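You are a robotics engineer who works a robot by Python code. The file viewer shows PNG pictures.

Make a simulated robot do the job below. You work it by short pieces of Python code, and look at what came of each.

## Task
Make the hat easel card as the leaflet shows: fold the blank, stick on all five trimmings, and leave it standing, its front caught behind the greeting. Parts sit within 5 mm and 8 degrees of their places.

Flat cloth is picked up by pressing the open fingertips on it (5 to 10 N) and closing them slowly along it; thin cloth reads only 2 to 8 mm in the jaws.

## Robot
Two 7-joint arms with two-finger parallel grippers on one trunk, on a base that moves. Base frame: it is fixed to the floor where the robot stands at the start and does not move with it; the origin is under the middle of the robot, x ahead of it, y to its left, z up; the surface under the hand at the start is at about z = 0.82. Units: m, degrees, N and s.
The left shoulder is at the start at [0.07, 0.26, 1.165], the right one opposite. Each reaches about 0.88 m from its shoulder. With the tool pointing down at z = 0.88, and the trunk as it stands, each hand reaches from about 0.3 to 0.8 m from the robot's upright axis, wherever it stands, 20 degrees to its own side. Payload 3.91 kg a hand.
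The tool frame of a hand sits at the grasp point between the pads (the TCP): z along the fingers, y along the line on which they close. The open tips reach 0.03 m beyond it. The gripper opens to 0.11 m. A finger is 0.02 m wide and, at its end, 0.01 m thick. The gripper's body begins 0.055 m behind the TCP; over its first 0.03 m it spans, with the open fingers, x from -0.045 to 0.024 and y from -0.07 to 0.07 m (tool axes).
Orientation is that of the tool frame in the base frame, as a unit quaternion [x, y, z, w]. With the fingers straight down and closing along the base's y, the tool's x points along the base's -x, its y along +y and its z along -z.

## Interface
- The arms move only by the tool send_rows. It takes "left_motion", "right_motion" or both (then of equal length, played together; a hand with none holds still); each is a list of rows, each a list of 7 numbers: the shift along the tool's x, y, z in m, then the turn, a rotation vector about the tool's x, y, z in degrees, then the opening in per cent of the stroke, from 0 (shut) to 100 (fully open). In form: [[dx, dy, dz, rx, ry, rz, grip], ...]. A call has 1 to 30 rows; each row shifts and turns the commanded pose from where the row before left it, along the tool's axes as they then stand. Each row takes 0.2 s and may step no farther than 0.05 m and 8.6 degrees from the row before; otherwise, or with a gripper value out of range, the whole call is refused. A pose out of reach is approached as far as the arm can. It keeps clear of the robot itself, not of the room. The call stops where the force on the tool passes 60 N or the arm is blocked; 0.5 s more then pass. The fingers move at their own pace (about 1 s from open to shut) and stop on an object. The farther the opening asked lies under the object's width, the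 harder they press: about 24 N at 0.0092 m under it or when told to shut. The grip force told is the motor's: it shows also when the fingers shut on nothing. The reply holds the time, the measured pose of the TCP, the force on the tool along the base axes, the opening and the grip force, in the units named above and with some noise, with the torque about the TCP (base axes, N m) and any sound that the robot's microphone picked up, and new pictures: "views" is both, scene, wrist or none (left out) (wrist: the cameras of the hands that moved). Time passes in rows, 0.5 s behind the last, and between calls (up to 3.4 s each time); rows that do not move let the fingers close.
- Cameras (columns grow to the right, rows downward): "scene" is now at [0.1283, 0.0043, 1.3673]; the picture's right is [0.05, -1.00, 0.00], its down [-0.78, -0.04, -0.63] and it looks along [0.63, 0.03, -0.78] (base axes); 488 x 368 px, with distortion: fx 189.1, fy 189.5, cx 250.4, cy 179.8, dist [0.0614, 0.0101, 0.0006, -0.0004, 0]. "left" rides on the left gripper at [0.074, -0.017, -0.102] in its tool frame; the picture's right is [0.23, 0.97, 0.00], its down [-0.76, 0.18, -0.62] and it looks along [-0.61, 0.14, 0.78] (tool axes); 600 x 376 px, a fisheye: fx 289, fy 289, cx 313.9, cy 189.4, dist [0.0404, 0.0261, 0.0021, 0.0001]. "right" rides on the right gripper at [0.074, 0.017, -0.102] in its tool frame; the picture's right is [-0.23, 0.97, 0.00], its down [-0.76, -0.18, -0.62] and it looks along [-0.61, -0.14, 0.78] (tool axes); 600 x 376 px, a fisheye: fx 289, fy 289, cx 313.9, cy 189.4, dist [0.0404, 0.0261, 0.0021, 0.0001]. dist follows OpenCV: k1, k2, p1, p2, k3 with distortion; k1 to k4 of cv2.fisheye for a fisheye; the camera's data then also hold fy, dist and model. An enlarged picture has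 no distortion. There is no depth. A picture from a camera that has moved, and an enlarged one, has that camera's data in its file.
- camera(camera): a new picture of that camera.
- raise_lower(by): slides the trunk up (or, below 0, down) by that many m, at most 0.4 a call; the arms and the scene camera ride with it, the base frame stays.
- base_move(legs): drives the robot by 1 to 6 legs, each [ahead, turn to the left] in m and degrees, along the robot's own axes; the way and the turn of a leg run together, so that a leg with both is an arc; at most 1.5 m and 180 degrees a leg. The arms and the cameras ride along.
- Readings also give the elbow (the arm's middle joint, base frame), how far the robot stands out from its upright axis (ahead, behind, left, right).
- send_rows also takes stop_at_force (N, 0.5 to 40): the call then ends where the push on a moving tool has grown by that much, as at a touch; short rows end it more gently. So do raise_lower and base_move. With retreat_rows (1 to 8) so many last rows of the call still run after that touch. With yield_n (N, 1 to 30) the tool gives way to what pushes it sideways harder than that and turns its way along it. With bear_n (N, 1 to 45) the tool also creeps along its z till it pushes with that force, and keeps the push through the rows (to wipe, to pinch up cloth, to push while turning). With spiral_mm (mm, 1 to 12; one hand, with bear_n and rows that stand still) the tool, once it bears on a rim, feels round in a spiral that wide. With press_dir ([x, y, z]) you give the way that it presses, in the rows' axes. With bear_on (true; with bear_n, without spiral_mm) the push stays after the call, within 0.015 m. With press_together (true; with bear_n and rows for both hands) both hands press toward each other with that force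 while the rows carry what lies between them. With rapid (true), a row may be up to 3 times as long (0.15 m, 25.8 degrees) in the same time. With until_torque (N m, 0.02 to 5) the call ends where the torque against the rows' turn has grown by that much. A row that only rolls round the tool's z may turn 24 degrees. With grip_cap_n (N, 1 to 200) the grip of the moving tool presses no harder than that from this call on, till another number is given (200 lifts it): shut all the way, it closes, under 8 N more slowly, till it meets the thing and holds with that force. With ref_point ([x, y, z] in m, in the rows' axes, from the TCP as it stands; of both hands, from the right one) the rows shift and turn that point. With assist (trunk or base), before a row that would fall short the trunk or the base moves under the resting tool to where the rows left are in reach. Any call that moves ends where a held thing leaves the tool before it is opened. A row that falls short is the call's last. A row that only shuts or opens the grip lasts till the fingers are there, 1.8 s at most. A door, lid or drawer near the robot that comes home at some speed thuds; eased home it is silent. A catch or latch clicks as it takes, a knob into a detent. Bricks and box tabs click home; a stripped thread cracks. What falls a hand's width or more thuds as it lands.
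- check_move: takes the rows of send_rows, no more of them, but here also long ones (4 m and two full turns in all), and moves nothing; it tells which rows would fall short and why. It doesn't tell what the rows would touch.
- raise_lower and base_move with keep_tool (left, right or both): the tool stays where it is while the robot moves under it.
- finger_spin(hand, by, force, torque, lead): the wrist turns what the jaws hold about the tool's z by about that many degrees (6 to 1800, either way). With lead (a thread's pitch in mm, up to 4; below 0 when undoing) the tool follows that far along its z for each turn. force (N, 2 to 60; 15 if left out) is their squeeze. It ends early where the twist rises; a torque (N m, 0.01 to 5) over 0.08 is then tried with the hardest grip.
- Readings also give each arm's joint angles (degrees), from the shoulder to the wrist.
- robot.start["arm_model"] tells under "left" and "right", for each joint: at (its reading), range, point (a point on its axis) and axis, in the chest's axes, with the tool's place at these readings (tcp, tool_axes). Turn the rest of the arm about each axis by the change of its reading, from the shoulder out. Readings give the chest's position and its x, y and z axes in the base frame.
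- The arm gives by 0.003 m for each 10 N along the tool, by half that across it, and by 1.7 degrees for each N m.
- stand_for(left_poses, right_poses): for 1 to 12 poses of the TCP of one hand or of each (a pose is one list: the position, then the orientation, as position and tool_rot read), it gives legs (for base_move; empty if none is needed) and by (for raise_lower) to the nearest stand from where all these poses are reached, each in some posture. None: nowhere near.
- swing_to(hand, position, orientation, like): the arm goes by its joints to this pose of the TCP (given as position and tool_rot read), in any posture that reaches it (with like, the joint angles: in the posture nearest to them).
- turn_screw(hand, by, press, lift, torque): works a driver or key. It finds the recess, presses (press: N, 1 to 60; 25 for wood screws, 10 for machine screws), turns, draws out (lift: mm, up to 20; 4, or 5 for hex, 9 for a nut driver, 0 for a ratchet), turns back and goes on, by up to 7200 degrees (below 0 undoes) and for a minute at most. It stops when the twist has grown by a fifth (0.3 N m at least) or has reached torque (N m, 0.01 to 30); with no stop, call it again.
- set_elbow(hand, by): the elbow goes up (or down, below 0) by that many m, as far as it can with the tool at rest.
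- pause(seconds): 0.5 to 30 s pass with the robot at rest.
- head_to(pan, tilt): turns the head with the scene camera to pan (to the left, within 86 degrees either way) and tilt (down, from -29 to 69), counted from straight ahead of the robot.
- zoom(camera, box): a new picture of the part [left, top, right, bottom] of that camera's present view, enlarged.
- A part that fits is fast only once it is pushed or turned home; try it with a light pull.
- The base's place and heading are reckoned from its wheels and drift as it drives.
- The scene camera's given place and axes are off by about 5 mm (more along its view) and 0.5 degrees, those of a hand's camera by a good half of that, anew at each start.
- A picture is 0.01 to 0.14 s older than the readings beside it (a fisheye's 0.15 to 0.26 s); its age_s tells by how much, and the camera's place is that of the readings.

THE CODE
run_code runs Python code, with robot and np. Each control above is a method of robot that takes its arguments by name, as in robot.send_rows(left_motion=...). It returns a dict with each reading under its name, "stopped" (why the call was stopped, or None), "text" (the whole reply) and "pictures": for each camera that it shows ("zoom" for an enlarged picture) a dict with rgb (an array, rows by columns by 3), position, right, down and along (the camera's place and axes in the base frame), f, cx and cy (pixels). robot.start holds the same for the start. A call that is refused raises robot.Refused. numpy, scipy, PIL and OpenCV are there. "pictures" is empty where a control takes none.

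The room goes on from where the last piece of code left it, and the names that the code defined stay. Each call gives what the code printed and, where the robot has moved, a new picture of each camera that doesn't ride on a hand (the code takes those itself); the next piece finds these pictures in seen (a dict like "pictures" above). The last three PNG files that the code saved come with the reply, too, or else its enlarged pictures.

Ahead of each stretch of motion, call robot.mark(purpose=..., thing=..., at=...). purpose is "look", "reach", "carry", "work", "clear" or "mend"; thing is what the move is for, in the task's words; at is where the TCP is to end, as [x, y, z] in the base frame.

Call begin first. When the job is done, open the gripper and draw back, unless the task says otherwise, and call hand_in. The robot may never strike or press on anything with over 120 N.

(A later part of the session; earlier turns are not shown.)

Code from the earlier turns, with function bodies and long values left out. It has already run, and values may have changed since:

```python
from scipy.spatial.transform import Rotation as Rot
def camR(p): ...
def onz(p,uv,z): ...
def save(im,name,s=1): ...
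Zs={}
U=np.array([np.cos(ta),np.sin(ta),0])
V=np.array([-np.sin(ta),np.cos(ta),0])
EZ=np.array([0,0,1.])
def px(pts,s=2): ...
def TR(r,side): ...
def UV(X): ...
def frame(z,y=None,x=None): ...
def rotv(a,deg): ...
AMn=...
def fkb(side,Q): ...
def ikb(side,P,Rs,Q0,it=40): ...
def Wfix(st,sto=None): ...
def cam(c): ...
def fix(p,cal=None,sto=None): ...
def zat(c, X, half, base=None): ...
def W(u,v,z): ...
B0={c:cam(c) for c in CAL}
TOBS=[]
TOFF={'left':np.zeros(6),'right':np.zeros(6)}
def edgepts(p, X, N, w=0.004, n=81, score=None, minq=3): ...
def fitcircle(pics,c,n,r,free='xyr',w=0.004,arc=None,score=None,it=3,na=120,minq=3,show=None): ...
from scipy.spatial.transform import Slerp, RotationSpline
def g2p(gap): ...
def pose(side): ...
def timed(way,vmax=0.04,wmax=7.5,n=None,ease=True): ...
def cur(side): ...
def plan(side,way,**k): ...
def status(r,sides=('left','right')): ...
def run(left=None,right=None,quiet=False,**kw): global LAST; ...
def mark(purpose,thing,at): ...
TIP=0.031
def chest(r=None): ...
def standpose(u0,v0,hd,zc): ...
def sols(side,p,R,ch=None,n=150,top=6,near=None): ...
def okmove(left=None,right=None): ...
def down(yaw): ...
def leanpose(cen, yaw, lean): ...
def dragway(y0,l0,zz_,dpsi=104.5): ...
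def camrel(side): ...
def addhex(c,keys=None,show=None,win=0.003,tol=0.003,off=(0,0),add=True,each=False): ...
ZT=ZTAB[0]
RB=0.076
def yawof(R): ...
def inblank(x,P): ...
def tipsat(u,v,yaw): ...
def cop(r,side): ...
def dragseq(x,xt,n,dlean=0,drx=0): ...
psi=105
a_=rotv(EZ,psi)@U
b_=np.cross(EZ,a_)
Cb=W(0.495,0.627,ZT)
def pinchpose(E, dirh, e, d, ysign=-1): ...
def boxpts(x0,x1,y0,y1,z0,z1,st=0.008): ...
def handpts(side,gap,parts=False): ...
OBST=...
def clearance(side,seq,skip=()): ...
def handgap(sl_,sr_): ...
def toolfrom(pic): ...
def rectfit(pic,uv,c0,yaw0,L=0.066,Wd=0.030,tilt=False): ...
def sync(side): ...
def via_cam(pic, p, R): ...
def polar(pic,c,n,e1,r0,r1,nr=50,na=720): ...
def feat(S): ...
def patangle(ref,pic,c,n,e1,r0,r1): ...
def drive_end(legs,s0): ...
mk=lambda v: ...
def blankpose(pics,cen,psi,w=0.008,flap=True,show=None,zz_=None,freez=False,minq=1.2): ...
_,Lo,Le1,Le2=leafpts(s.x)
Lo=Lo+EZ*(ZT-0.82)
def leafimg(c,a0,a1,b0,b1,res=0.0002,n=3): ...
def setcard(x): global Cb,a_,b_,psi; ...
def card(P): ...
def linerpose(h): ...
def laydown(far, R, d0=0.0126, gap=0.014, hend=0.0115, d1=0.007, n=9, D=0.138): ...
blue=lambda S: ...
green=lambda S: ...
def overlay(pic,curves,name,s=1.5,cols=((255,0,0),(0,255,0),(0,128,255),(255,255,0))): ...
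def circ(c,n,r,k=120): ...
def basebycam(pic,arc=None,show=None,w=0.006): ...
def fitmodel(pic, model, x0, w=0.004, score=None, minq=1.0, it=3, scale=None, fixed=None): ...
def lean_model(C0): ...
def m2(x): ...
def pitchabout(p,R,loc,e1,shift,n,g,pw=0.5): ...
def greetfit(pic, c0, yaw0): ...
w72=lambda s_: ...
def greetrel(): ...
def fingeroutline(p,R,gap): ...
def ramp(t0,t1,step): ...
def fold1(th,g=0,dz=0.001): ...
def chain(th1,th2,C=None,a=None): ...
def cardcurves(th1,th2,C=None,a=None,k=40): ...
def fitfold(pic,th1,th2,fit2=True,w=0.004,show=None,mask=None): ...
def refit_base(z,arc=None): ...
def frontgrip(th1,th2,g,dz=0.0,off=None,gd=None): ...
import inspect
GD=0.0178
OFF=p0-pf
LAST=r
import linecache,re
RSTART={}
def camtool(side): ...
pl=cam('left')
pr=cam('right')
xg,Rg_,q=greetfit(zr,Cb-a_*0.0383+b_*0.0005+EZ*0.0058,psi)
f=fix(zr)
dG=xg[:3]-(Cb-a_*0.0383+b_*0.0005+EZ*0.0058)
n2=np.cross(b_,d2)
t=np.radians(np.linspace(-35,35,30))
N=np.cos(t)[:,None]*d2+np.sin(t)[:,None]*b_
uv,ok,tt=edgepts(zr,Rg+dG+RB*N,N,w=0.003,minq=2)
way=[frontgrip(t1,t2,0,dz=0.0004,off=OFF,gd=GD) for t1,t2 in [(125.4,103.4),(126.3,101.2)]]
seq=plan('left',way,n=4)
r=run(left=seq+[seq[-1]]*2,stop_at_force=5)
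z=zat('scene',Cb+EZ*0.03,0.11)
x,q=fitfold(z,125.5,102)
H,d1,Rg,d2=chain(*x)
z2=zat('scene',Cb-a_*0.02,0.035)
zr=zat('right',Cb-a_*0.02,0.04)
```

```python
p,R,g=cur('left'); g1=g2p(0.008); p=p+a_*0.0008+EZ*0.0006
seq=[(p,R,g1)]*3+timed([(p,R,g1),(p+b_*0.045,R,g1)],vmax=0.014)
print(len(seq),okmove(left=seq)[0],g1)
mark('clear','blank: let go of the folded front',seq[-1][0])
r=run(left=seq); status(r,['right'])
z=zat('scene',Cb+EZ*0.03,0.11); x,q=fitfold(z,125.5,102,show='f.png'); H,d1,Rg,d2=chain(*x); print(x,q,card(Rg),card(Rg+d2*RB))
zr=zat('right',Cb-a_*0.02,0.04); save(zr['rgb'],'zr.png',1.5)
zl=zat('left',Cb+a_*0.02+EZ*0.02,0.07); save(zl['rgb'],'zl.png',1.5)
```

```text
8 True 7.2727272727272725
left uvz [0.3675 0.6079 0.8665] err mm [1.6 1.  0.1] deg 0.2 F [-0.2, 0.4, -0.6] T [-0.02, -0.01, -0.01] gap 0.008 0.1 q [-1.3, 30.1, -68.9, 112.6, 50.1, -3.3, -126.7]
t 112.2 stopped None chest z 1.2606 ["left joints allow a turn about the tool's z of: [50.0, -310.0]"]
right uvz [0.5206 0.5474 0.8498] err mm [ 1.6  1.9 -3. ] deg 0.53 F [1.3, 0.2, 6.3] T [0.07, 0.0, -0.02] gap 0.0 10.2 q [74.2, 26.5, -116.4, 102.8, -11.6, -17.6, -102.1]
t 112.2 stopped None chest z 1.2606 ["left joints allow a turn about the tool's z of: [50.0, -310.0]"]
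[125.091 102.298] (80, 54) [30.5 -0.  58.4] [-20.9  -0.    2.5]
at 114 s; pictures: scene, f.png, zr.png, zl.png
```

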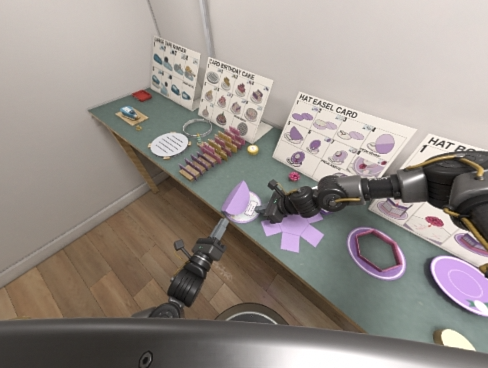

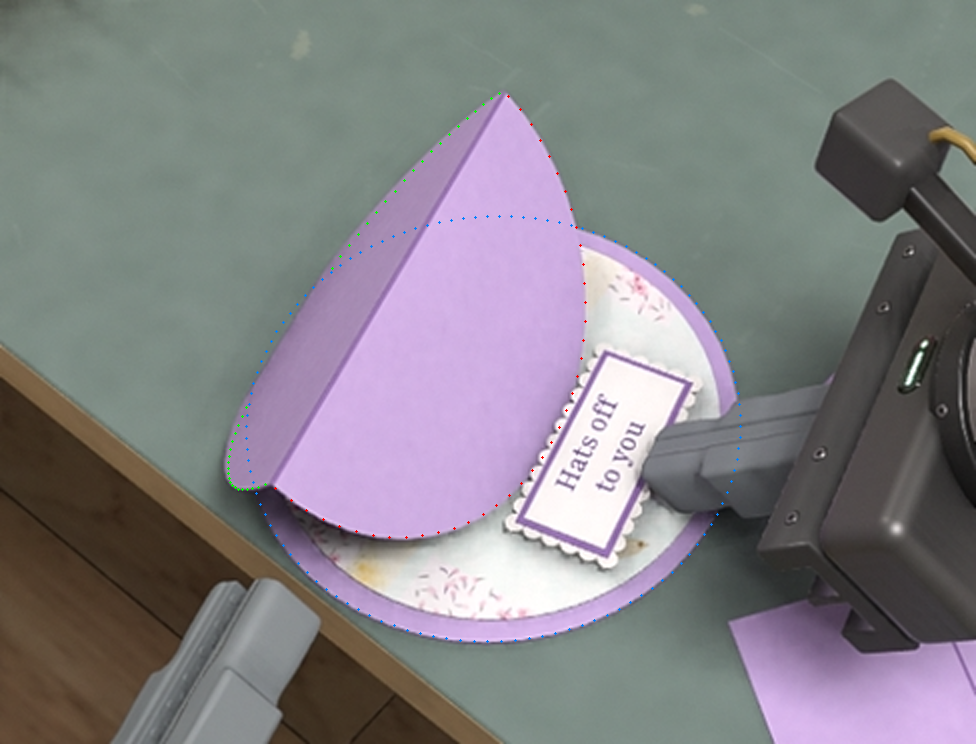

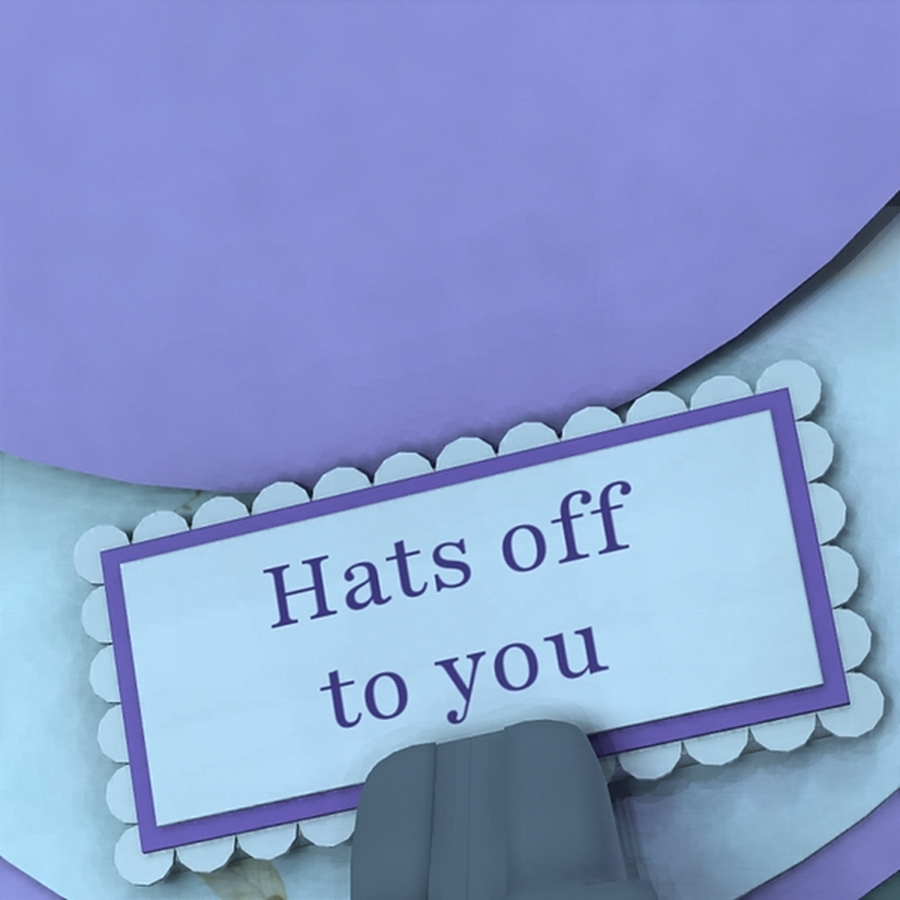

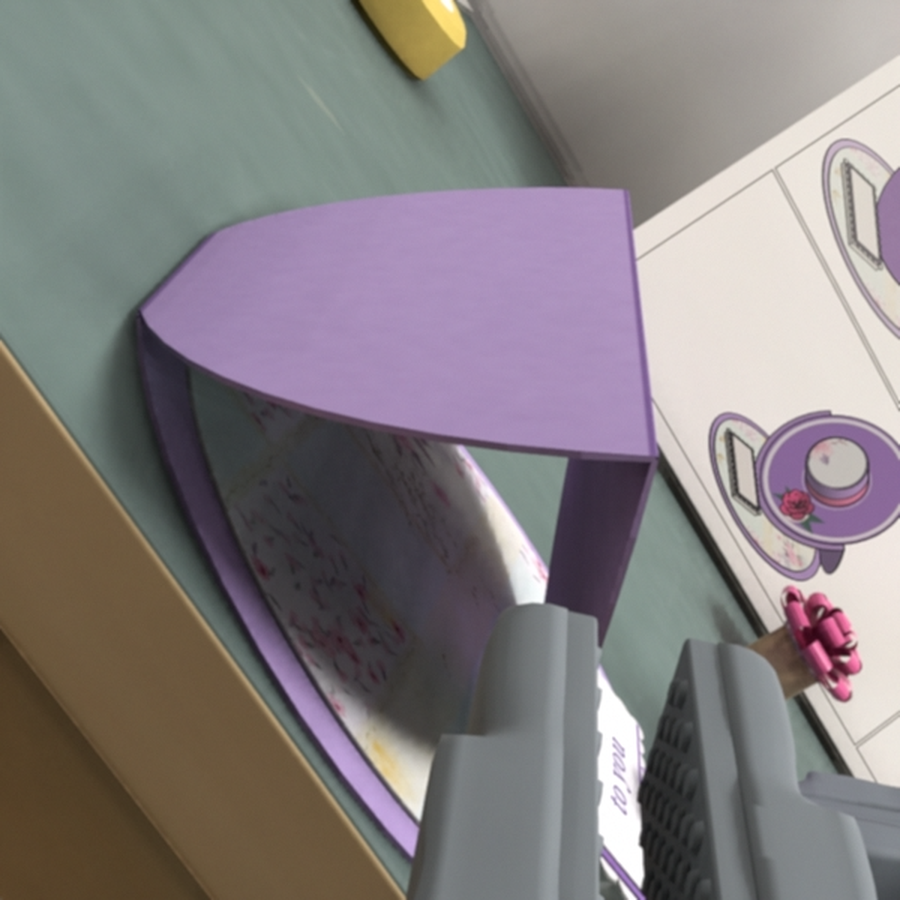

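```python
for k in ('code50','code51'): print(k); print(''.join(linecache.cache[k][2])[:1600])
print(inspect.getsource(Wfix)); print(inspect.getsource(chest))
TH1,TH2=125.1,102.3
H,d1,Rg,d2=chain(TH1,TH2); up_=-d2; nF=np.cross(b_,d2); print('n',nF@a_,nF[2])
CR=W(0.687,-0.168,0.848); RO=W(0.575,-0.165,0.848); BR=W(0.688,-0.016,0.848)
for yaw in (180,150,120,90):
    print('crown pick yaw',yaw); sols('right',CR+EZ*(TIP+0.004),down(yaw),top=2)
print('crown place'); sols('right',Rg+nF*(TIP+0.006),frame(-nF,x=up_),top=3)
for yaw in (180,135,90):
    print('rose pick yaw',yaw); sols('right',RO+EZ*(TIP+0.004),down(yaw),top=2)
```

```text
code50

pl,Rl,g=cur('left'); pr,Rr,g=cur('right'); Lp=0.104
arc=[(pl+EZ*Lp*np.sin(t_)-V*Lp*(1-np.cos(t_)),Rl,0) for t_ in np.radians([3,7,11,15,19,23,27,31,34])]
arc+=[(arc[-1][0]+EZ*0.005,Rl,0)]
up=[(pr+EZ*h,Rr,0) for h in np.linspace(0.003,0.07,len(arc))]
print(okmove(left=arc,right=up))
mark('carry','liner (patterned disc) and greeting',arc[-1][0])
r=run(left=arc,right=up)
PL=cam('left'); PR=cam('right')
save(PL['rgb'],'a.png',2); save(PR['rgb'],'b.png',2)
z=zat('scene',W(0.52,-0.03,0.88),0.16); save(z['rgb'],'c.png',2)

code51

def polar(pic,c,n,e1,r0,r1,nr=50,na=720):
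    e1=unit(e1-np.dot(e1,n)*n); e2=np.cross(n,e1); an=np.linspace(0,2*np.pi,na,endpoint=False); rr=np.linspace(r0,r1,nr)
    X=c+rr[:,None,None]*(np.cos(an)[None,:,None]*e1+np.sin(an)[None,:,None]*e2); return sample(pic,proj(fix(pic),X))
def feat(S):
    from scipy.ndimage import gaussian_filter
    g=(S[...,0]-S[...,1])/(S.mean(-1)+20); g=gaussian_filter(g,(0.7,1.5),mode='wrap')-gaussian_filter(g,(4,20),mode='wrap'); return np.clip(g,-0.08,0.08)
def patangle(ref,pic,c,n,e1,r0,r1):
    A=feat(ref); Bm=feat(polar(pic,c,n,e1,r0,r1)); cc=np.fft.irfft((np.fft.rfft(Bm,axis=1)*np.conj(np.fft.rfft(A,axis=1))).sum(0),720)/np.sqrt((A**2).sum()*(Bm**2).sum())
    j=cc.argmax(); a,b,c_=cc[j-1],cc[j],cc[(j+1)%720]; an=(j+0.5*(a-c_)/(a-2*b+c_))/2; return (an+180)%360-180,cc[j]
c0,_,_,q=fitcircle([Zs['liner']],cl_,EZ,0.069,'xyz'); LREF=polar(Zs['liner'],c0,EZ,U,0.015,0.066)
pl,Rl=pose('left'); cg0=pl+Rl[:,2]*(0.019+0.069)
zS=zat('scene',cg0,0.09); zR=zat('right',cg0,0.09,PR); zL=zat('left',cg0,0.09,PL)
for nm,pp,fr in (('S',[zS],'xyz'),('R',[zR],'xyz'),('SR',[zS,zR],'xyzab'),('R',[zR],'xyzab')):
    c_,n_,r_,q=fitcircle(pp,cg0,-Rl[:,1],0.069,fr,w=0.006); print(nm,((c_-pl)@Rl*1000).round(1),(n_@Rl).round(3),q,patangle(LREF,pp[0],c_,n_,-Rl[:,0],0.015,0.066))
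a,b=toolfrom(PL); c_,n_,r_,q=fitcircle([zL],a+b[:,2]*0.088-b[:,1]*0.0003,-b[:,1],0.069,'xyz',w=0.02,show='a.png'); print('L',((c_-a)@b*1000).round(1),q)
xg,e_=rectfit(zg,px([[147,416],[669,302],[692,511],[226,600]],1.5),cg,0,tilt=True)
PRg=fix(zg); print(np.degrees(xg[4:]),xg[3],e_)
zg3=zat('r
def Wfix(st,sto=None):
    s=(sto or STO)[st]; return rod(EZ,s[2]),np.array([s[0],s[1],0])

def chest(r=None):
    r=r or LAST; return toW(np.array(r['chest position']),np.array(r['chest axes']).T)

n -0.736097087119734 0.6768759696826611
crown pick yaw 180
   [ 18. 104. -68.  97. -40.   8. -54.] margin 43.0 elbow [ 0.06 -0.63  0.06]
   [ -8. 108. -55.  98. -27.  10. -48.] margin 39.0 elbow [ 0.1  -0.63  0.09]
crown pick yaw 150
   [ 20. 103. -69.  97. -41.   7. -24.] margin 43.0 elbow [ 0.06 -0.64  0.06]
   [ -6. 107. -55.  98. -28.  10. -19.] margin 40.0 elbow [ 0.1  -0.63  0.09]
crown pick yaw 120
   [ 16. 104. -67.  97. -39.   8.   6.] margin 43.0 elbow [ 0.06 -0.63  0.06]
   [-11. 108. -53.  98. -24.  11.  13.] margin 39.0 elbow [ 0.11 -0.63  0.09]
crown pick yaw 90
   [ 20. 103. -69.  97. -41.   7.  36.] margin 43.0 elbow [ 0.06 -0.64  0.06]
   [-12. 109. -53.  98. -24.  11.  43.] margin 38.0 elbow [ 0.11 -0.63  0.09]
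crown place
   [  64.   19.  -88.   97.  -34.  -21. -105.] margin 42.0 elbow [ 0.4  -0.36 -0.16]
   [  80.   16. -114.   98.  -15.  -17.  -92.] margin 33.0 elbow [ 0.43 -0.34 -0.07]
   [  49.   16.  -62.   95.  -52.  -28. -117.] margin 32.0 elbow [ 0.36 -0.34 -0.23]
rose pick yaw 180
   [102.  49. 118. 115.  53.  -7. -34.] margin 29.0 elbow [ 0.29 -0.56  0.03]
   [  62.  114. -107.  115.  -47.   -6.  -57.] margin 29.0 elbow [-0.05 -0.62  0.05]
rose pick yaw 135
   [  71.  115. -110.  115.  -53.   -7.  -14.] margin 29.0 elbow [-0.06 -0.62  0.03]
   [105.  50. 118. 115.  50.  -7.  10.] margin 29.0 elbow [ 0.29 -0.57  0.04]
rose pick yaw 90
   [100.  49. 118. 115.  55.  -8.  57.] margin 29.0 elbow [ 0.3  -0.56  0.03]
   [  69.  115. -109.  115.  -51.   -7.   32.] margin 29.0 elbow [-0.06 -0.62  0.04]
at 114 s; pictures: none, as the robot has not moved
```

```python
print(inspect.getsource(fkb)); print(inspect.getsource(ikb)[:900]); print(AMn['left']['rg'])
RBR=0.070
def brimgrip(C,delta,s,e,d):
    dirh=rotv(EZ,delta)@(-V); E=C+U*s+V*np.sqrt(RBR**2-s*s); return pinchpose(E,dirh,e,d)
print(rotv(EZ,10)@(-V)@U)
for hd in (-20,-10,0,8):
    for delta,s in ((0,0.025),(15,0.03),(25,0.036)):
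        p,R=brimgrip(BR,delta,s,33,0.018); print('hd',hd,'delta',delta,clearance('left',[(p,R,g2p(0.02))],['brim','liner','greet']))
        sols('left',p,R,ch=standpose(0.11,0.275,hd,1.26),top=2)
```

```text
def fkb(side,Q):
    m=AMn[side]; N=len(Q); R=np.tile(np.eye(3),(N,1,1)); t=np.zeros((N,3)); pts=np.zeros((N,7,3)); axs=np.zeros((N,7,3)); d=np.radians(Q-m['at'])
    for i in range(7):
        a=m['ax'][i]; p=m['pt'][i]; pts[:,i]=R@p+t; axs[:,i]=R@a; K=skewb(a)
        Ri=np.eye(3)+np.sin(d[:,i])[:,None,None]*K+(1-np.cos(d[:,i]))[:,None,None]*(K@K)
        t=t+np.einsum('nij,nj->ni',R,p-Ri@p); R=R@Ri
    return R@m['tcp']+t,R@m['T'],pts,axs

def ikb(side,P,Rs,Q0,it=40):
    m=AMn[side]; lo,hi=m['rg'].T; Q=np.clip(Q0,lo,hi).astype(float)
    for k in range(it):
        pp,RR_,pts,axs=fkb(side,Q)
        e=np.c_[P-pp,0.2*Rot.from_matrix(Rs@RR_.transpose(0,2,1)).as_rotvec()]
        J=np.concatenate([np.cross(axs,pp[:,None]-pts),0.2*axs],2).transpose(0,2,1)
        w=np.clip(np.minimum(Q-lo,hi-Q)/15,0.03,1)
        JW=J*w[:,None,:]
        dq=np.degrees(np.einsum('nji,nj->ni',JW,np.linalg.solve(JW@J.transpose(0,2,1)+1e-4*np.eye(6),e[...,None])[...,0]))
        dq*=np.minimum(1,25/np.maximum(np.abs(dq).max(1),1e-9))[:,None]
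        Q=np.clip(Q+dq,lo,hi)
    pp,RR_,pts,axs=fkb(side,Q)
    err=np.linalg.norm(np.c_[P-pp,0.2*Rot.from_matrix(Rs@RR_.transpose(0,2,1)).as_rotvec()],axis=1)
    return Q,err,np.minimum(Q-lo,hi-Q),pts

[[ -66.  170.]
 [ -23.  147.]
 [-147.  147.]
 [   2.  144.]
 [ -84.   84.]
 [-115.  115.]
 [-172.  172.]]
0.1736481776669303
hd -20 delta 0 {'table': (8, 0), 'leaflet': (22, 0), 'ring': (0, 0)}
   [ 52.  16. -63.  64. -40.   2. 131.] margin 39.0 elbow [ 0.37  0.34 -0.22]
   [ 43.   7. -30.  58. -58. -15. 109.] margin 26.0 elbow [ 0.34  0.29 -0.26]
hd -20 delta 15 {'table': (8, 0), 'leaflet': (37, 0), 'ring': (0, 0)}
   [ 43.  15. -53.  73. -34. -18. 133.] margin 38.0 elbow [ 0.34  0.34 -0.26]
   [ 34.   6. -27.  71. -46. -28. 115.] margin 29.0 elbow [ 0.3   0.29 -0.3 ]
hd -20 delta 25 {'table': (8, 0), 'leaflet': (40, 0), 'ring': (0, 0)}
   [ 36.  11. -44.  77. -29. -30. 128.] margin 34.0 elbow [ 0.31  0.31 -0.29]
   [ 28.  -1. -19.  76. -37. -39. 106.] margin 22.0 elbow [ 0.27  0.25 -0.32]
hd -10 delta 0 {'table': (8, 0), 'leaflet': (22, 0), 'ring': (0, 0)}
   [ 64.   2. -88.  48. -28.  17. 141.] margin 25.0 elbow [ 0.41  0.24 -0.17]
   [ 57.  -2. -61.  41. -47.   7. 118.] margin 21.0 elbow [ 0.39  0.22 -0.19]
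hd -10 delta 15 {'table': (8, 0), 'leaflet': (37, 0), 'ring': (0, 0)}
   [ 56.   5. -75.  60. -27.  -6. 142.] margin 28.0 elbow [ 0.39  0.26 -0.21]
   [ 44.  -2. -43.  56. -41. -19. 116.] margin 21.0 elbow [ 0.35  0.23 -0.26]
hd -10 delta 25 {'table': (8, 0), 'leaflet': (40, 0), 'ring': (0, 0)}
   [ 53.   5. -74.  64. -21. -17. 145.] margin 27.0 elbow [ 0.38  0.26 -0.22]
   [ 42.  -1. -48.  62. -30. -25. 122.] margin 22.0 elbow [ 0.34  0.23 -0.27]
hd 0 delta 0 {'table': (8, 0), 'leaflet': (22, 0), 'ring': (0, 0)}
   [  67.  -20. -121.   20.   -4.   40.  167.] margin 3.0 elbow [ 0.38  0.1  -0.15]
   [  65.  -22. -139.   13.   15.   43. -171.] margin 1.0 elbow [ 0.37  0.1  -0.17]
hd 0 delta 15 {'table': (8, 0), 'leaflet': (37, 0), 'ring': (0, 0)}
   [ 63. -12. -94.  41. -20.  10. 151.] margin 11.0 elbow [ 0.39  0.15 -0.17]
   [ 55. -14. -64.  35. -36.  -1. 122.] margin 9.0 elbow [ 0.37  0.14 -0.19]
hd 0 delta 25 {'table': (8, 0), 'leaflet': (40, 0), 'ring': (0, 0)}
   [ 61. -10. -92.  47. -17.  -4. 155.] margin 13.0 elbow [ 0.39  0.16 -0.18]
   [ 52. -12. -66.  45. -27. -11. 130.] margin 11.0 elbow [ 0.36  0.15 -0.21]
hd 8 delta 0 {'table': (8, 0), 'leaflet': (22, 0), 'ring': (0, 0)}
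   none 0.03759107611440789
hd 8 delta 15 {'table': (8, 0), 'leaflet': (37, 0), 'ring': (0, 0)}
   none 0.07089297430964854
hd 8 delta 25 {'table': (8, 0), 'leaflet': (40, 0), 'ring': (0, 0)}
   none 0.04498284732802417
at 114 s; pictures: none, as the robot has not moved
```

```python
bs=cam('scene'); zr_=zat('scene',W(0.645,0.177,ZT+0.015),0.11,bs); save(zr_['rgb'],'a.png',2)
zb=zat('scene',BR,0.09,bs); save(zb['rgb'],'b.png',2)
print(zr_['rgb'].shape,zb['rgb'].shape, list(Zs.keys()))
save(Zs['brim']['rgb'],'c.png',1.5)
```

```text
(372, 488, 3) (372, 488, 3) ['blank', 'ov', 'blankL', 'liner', 'brim', 'greet', 'leftarea', 'mid', 'rightarea', 'leaf', 'Rliner', 'Rgreet', 'Rbrim', 'crown', 'leaf2']
at 118 s; pictures: a.png, b.png, c.png
```

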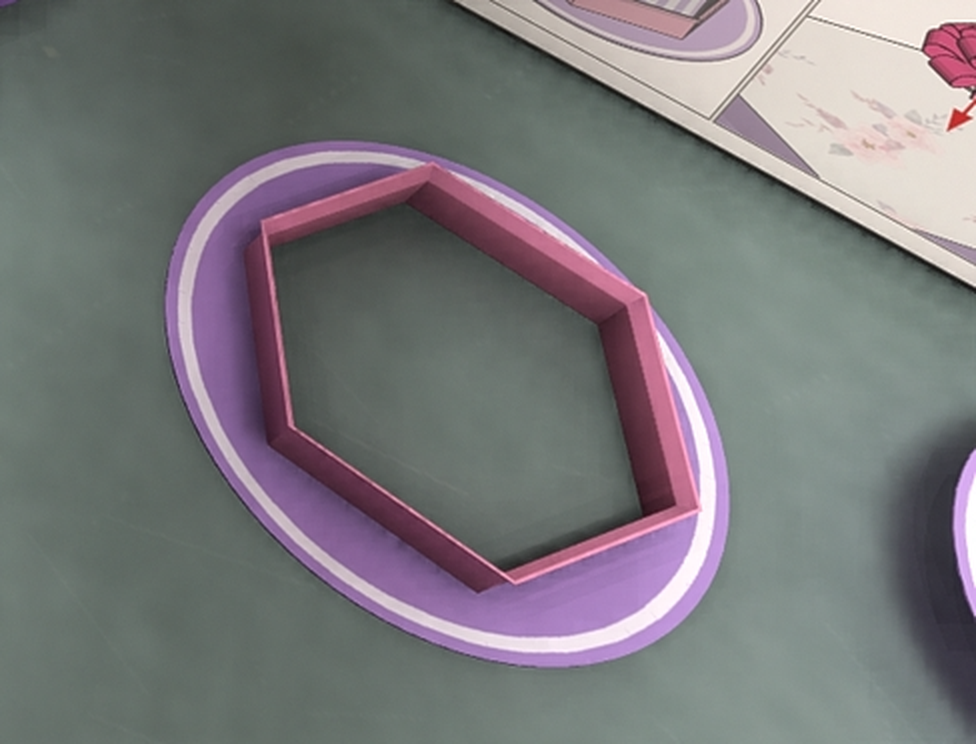

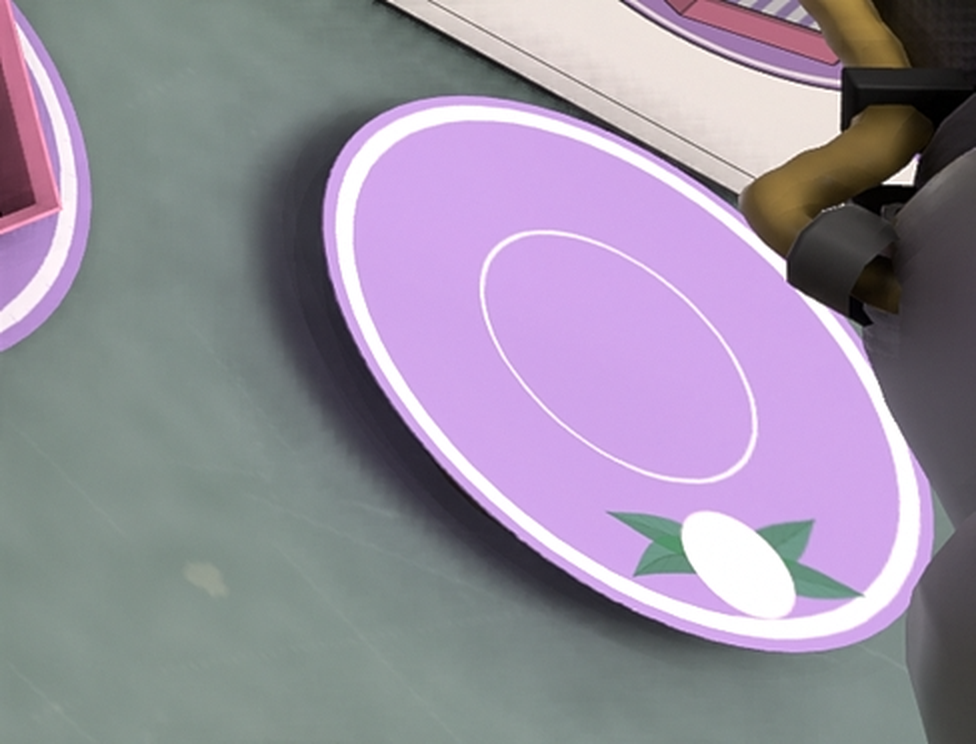

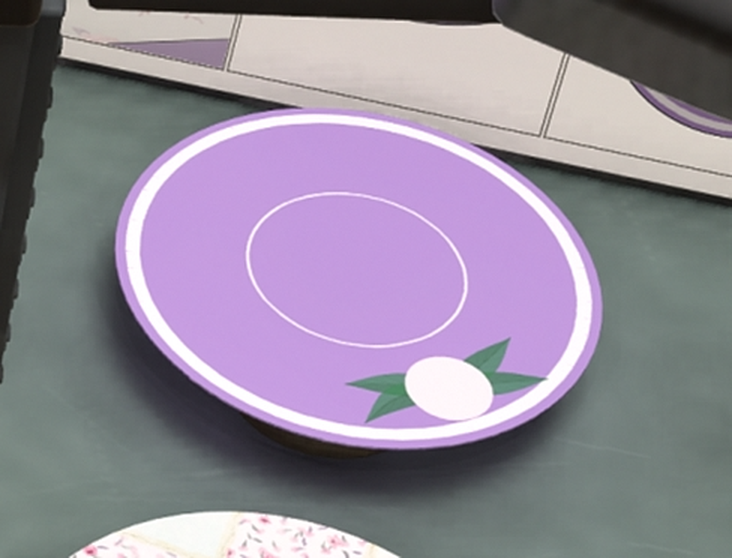

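```python
f=fix(zr_)
top=px([[262,220],[434,163],[648,296],[699,511],[513,585],[290,428]],2); bot=px([[246,254],[478,592],[268,445]],2)
for it,ib in ((0,0),(4,1),(5,2)):
    B=onz(f,bot[ib],ZT+0.001); zs=np.linspace(ZT,ZT+0.05,101); d=[np.linalg.norm((onz(f,top[it],z_)-B)[:2]) for z_ in zs]; print(UV(B),'h',round(zs[np.argmin(d)]-ZT,4),round(min(d),4))
HEX=UV(onz(f,top,ZT+0.022)); print(HEX)
cB,_,rB,q=fitcircle([zb],BR,EZ,0.07,'xyr',w=0.008,score=green); print(UV(cB),rB,q)
cB0,_,rB0,q=fitcircle([Zs['brim']],BR,EZ,0.07,'xyr',w=0.008,score=green); print(UV(cB0),rB0,q)
sp=onz(fix(zb),px([738,565],2),0.848); cs_,_,rs_,q=fitcircle([zb],sp,EZ,0.012,'xyr',w=0.003,score=lambda S:S[...,1]); d=UV(cs_)-UV(cB); print(d,np.hypot(*d[:2]),np.degrees(np.arctan2(-d[1],-d[0])),rs_,q)
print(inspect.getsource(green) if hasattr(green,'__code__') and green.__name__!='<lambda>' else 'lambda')
```

```text
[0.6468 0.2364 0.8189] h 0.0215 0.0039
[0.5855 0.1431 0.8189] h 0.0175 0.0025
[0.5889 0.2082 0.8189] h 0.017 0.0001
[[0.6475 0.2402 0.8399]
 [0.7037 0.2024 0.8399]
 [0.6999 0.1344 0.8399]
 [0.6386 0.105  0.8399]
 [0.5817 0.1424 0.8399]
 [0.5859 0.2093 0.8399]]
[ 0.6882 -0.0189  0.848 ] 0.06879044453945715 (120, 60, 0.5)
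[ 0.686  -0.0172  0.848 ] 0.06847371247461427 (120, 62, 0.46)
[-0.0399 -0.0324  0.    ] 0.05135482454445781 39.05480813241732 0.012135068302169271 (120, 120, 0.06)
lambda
at 118 s; pictures: none, as the robot has not moved
```

```python
RBR=0.069; BR=W(0.6875,-0.018,0.848); OBST['ring']=(0.643,0.172,0.072,0.022); OBST['brim']=(0.6875,-0.018,0.069,0.031)
OBST['liner']=(0.518,-0.016,0.035,0.031); OBST['greet']=(0.481,-0.17,0.03,0.031)
def brimgrip(C,delta,s,e,d,ys=1):
    dirh=rotv(EZ,delta)@(-V); E=C+U*s+V*np.sqrt(RBR**2-s*s); return pinchpose(E,dirh,e,d,ys)
def brimplace(delta,s,d,ys=1):
    zt=-b_*np.cos(np.radians(delta))+up_*np.sin(np.radians(delta)); E=Rg+nF*0.0015+up_*s+b_*np.sqrt(RBR**2-s*s)
    return E+zt*(d-TIP),frame(zt,y=ys*nF)
for hd in (-20,-12):
    for delta,s in ((10,0.026),(15,0.028),(20,0.032)):
        p,R=brimgrip(BR,delta,s,40,0.018); print('hd',hd,'delta',delta,clearance('left',[(p,R,g2p(0.024))],['brim']))
        sols('left',p,R,ch=standpose(0.11,0.275,hd,1.26),top=2)
for delta,s in ((10,0.026),(15,0.028),(20,0.032)):
    p,R=brimplace(delta,s,0.018); print('place',delta,card(p),clearance('left',[(p,R,0)])); sols('left',p,R,top=2)
```

```text
hd -20 delta 10 {'table': (7, 0), 'leaflet': (9, 0), 'ring': (12, 0)}
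   [ 65.  18. -91.  73. -24.  -7. -20.] margin 41.0 elbow [ 0.4   0.35 -0.16]
   [ 53.  16. -64.  70. -39. -14. -38.] margin 39.0 elbow [ 0.37  0.34 -0.22]
hd -20 delta 15 {'table': (7, 0), 'leaflet': (16, 0), 'ring': (12, 0)}
   [ 63.  18. -88.  75. -24. -13. -19.] margin 41.0 elbow [ 0.4   0.35 -0.17]
   [ 51.  16. -63.  73. -37. -20. -36.] margin 39.0 elbow [ 0.37  0.34 -0.22]
hd -20 delta 20 {'table': (7, 0), 'leaflet': (23, 0), 'ring': (12, 0)}
   [ 62.  18. -87.  76. -23. -18. -17.] margin 41.0 elbow [ 0.4   0.35 -0.17]
   [ 49.  15. -61.  74. -35. -25. -35.] margin 38.0 elbow [ 0.36  0.33 -0.23]
hd -12 delta 10 {'table': (7, 0), 'leaflet': (9, 0), 'ring': (12, 0)}
   [ 65.   6. -91.  60. -27.  -1. -25.] margin 29.0 elbow [ 0.42  0.27 -0.16]
   [ 56.   4. -66.  57. -41. -10. -44.] margin 27.0 elbow [ 0.39  0.26 -0.2 ]
hd -12 delta 15 {'table': (7, 0), 'leaflet': (16, 0), 'ring': (12, 0)}
   [ 64.   6. -89.  63. -26.  -7. -23.] margin 29.0 elbow [ 0.41  0.27 -0.17]
   [ 54.   4. -64.  60. -39. -16. -42.] margin 27.0 elbow [ 0.38  0.26 -0.21]
hd -12 delta 20 {'table': (7, 0), 'leaflet': (23, 0), 'ring': (12, 0)}
   [ 63.   6. -88.  64. -25. -12. -20.] margin 29.0 elbow [ 0.41  0.27 -0.17]
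   [  75.    4. -114.   66.  -11.   -7.    1.] margin 27.0 elbow [ 0.43  0.26 -0.11]
place 10 [45.5 76.7 76.9] {'table': (41, 0)}
   [  -0.   23.  -58.  108.   47.    0. -127.] margin 36.0 elbow [ 0.09  0.38 -0.36]
   [ -13.   11.  -32.  109.   20.    4. -136.] margin 34.0 elbow [ 0.01  0.32 -0.37]
place 15 [46.1 75.6 77.5] {'table': (32, 0)}
   [  -4.   17.  -51.  105.   43.    7. -130.] margin 39.0 elbow [ 0.06  0.35 -0.37]
   [ -17.    0.  -20.  106.    8.   11. -142.] margin 23.0 elbow [-0.01  0.25 -0.37]
place 20 [48.1 73.3 79.7] {'table': (22, 0)}
   [  -6.   13.  -46.  102.   42.   13. -131.] margin 36.0 elbow [ 0.05  0.32 -0.37]
   [ -16.   -2.  -20.  104.   10.   17. -143.] margin 21.0 elbow [-0.01  0.24 -0.37]
at 118 s; pictures: none, as the robot has not moved
```

```python
print(UV(onz(fix(zb),px([[385,5],[560,108],[738,203]],2),ZT)))
print(UV(onz(fix(zr_),px([[455,3],[700,140],[970,292]],2),ZT)))
save(B0['scene']['rgb'],'a.png',2); save(Zs['rightarea']['rgb'],'b.png',1.5); save(B0['right']['rgb'],'c.png',1.5)
print(Lo,UV(Lo),Le1,Le2)
```

```text
[[ 0.7867  0.031   0.8179]
 [ 0.7836 -0.0169  0.8179]
 [ 0.784  -0.0624  0.8179]]
[[0.7906 0.2111 0.8179]
 [0.7885 0.1274 0.8179]
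 [0.7859 0.0436 0.8179]]
[0.9443 0.4726 0.8199] [0.7971 0.6926 0.8199] [ 0.4854 -0.1251  0.8653] [-0.2496 -0.9684  0.    ]
at 118 s; pictures: a.png, b.png, c.png
```

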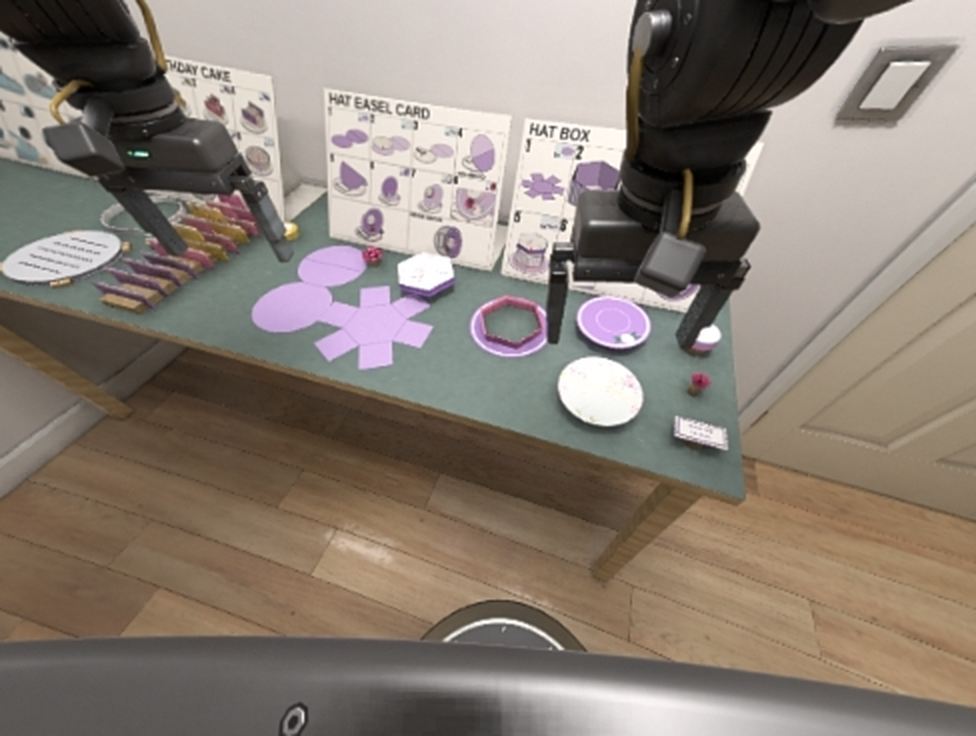

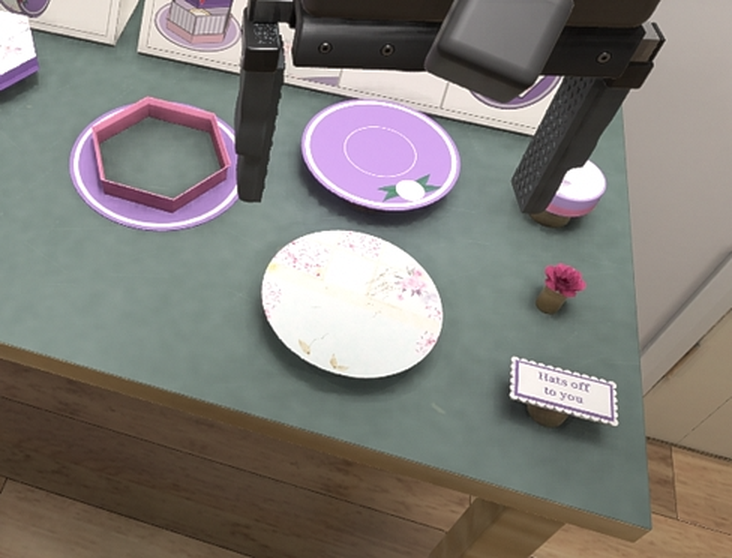

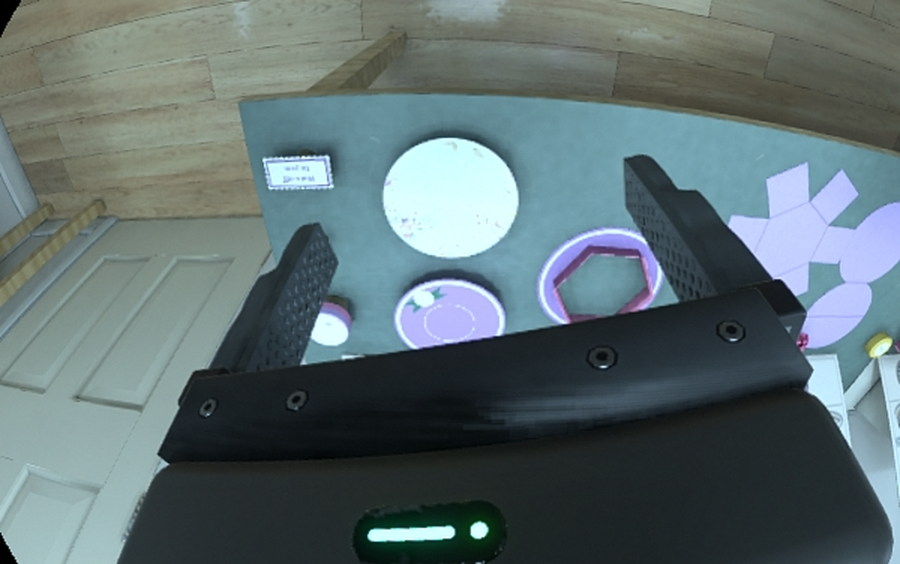

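```python
DEL,SG,EG,DG=20,0.025,40,0.018
AX=np.r_[LAST['robot x, y, heading'][:2],0]; hd0=LAST['robot x, y, heading'][2]+14.4; TURN=-15-hd0; print(UV(AX),hd0,TURN)
def spin(x,an): S=rotv(EZ,an); return (AX+S@(x[0]-AX),S@x[1],x[2])
pP,RP=brimgrip(BR,DEL,SG,EG,DG); gB=g2p(0.024)
pre=(pP-RP[:,2]*0.05+EZ*0.065,RP,gB); preL=spin(pre,-TURN); print(UV(pre[0]),UV(preL[0]))
pl,Rl,gl=cur('left'); 
mid=(W(0.41,0.615,0.955),Slerp([0,1],Rot.from_matrix([Rl,preL[1]]))(0.35).as_matrix(),gB)
sq=plan('left',[mid,preL],vmax=0.04,wmax=8.3)
pr,Rr,gr=cur('right'); RHOLD=(pr.copy(),Rr.copy())
sr=plan('right',[(pr+EZ*0.03-a_*0.005,Rr,0),(W(0.575,0.36,0.99),rotv(EZ,-15)@Rr,0)],n=len(sq))
print(len(sq),okmove(left=sq,right=sr),handgap(sq,sr))
OBST['card']=(*UV(Cb+a_*0.03)[:2],0.078,0.062)
print(clearance('left',sq),clearance('right',sr))
sw=np.linspace(0,TURN,18); print(clearance('left',[spin(sq[-1],t_) for t_ in sw]),clearance('right',[spin(sr[-1],t_) for t_ in sw]))
sols('right',*sr[-1][:2],near=np.array(LAST['right_joint angles']),top=1); sols('left',*sq[-1][:2],near=np.array(LAST['left_joint angles']),top=2)
```

```text
[0.1116 0.2748 0.    ] 35.9 -50.9
[0.6977 0.0871 0.9593] [0.6268 0.6112 0.9593]
10 (True, 'every row is in reach') 97
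{'card': (19, 0)} {'table': (21, 0), 'card': (6, 0)}
{'lid': (44, 7)} {}
   [  92.   62. -117.  137.  -23.  -25.  -91.] margin 7.0 elbow [ 0.27 -0.58 -0.01]
   [ 55.  15. -58.  88. -50. -31. -20.] margin 34.0 elbow [ 0.39  0.34 -0.2 ]
   [ 43.   5. -31.  85. -65. -44. -36.] margin 19.0 elbow [ 0.35  0.28 -0.26]
at 122 s; pictures: scene
```

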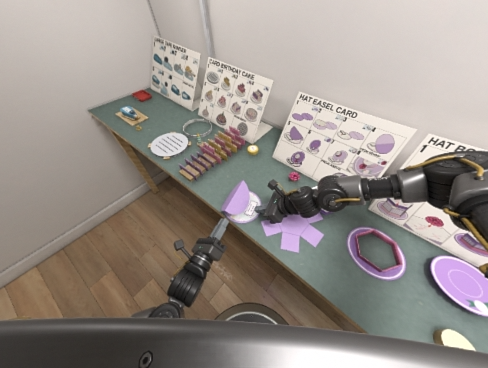

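```python
Rpark=rotv(EZ,-22)@frame(a_*0.55-EZ,x=EZ)
sr=plan('right',[(pr+EZ*0.035-a_*0.006,Rr,0),(W(0.585,0.41,0.975),Rpark,0)],n=len(sq))
ok=okmove(left=sq,right=sr); hg=handgap(sq,sr); print(ok,hg,clearance('right',sr,['card']),clearance('right',[spin(sr[-1],t_) for t_ in sw]))
print([card(s_[0]).tolist() for s_ in sr[:3]],[card(s_[0]).tolist() for s_ in sq[:4]])
sols('right',*sr[-1][:2],near=np.array(LAST['right_joint angles']),top=1)
print('gap at pick',handgap([(pP,RP,gB)],[spin(sr[-1],TURN)]))
if ok[0] and hg>45:
    mark('reach','brim',pre[0])
    r=run(left=sq,right=sr)
    z=zat('scene',Cb+EZ*0.03,0.11); save(z['rgb'],'a.png',2)
```

```text
(True, 'every row is in reach') 91 {'table': (19, 0)} {}
[[-82.7, -0.0, 45.8], [-88.4, -0.0, 70.6], [-100.6, -1.4, 92.9]] [[17.6, 127.9, 66.3], [16.8, 115.4, 104.1], [15.1, 95.0, 132.7], [11.6, 68.4, 136.5]]
   [ 103.   39. -123.  129.  -40.  -24.  -58.] margin 15.0 elbow [ 0.38 -0.48  0.05]
gap at pick 114
left uvz [0.6239 0.6113 0.9591] err mm [-2.9  0.8 -0.2] deg 0.35 F [-0.6, 0.4, -0.2] T [-0.01, 0.02, 0.01] gap 0.0236 0.0 q [60.4, 17.9, -67.1, 89.2, -45.6, -28.1, -14.5]
right uvz [0.5852 0.4119 0.969 ] err mm [ 0.6  1.8 -6. ] deg 0.27 F [0.1, 0.8, 0.1] T [-0.01, 0.02, 0.03] gap 0.0 11.0 q [99.8, 39.8, -119.1, 128.7, -42.7, -24.5, -58.8]
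t 128.2 stopped None chest z 1.2602 ["left joints allow a turn about the tool's z of: [200.0, -230.0]", "right joints allow a turn about the tool's z of: [230.0, -110.0]"]
at 128 s; pictures: scene, a.png
```

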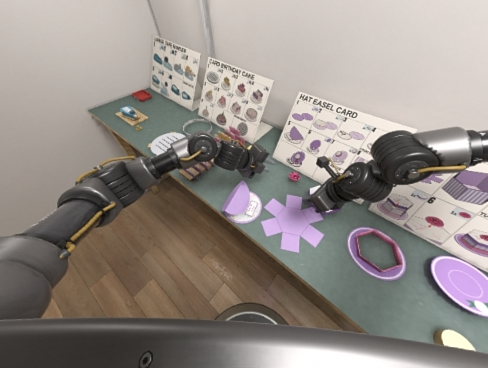

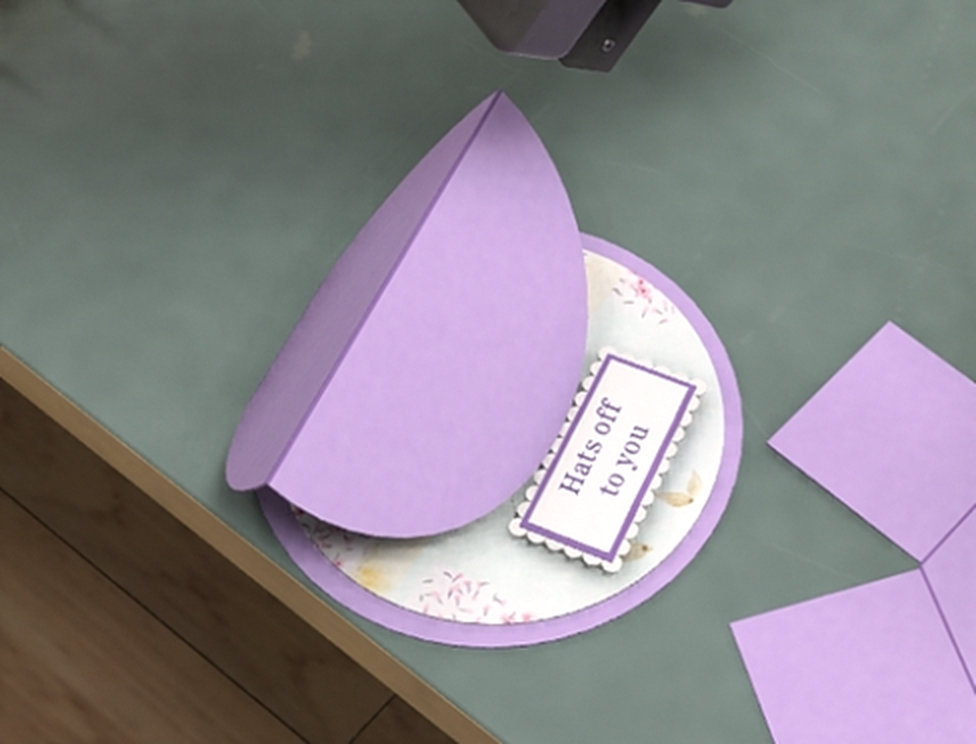

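```python
refit_base(z); x,q=fitfold(z,124,102,show='f.png'); H,d1,Rg,d2=chain(*x); print(x,q,card(Rg),card(Rg+d2*RB))
z2=zat('scene',Cb-a_*0.02,0.035); save(z2['rgb'],'z2.png',2)
pr_=cam('right'); zr=zat('right',Cb+EZ*0.01,0.07,pr_); save(zr['rgb'],'zr.png',1.5)
```

```text
base moved [-0.8  1.   0. ] yaw 0.25 (56, 56) (63, 63, 0.07)
[122.9701 100.9675] (80, 67) [32.7 -0.  59.9] [-22.   -0.    7.1]
at 128 s; pictures: f.png, z2.png, zr.png
```

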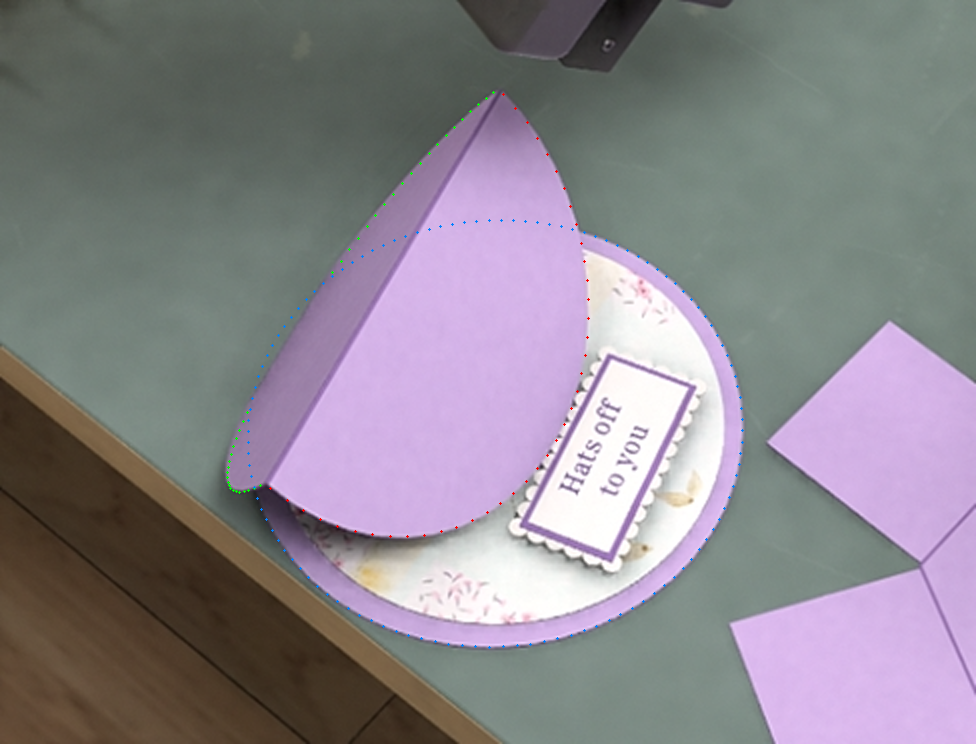

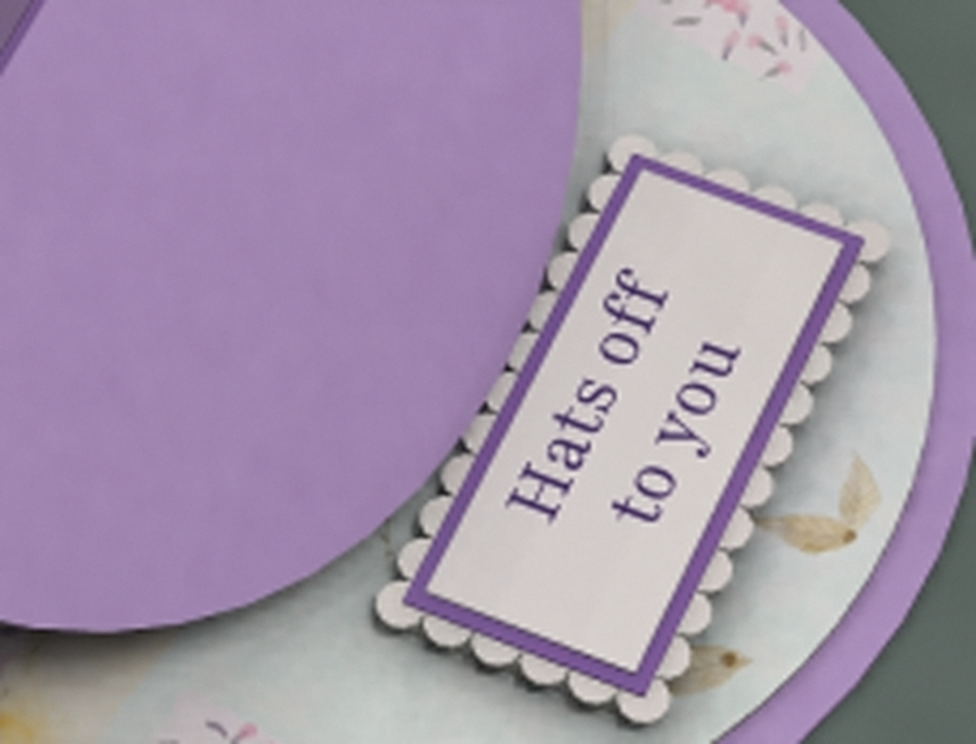

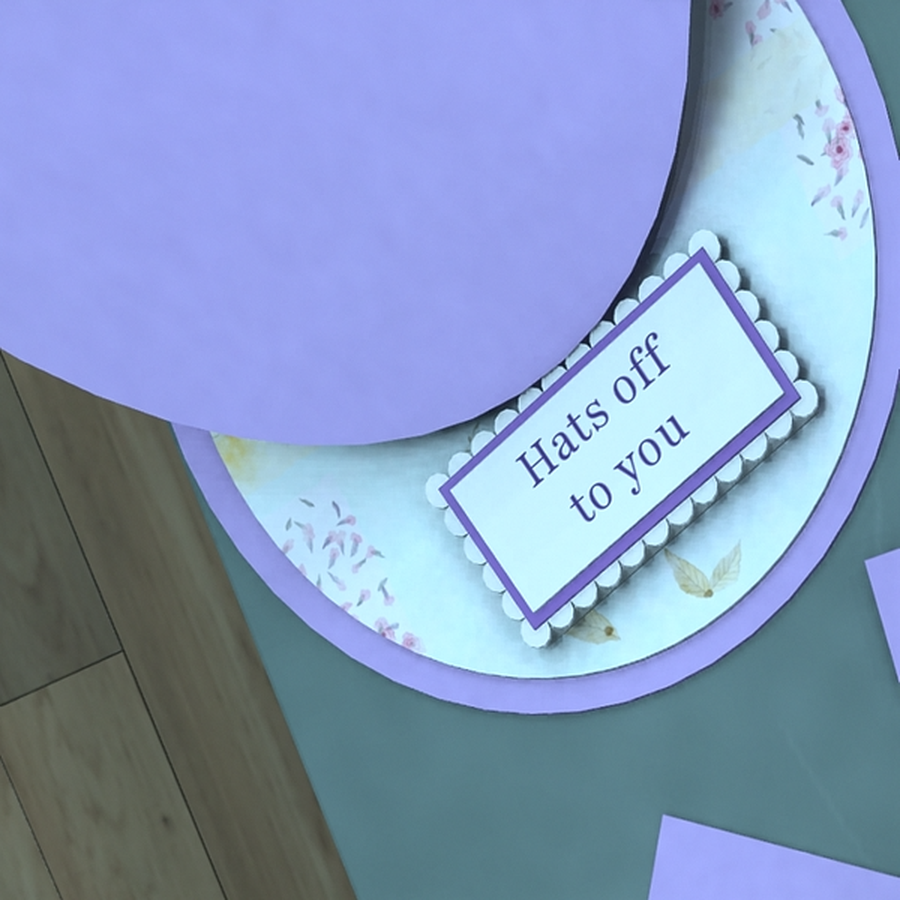

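```python
for i in range(2):
    r=robot.pause(seconds=2); LAST=r
    z=zat('scene',Cb+EZ*0.03,0.11); x,q=fitfold(z,123,101); H,d1,Rg,d2=chain(*x); print(r['t'],x,q,card(Rg),card(Rg+d2*RB))
pr_=cam('right'); zr=zat('right',Cb-a_*0.022+EZ*0.005,0.022,pr_); save(zr['rgb'],'zr.png',1.5); print(card(fix(pr_)['position']))
pl_=cam('left'); save(pl_['rgb'],'l.png',2); print(card(fix(pl_)['position']),card(fix(z)['position']))
```

```text
130.2 [122.8976 100.8341] (80, 67) [32.8  0.  59.9] [-22.1   0.    7.4]
132.2 [122.9056 100.8347] (80, 67) [32.8  0.  59.9] [-22.1   0.    7.4]
[-220.3  -49.5  276.1]
[ 65.  -88.8 188.1] [-185.4  350.3  648.6]
at 132 s; pictures: scene, zr.png, l.png
```

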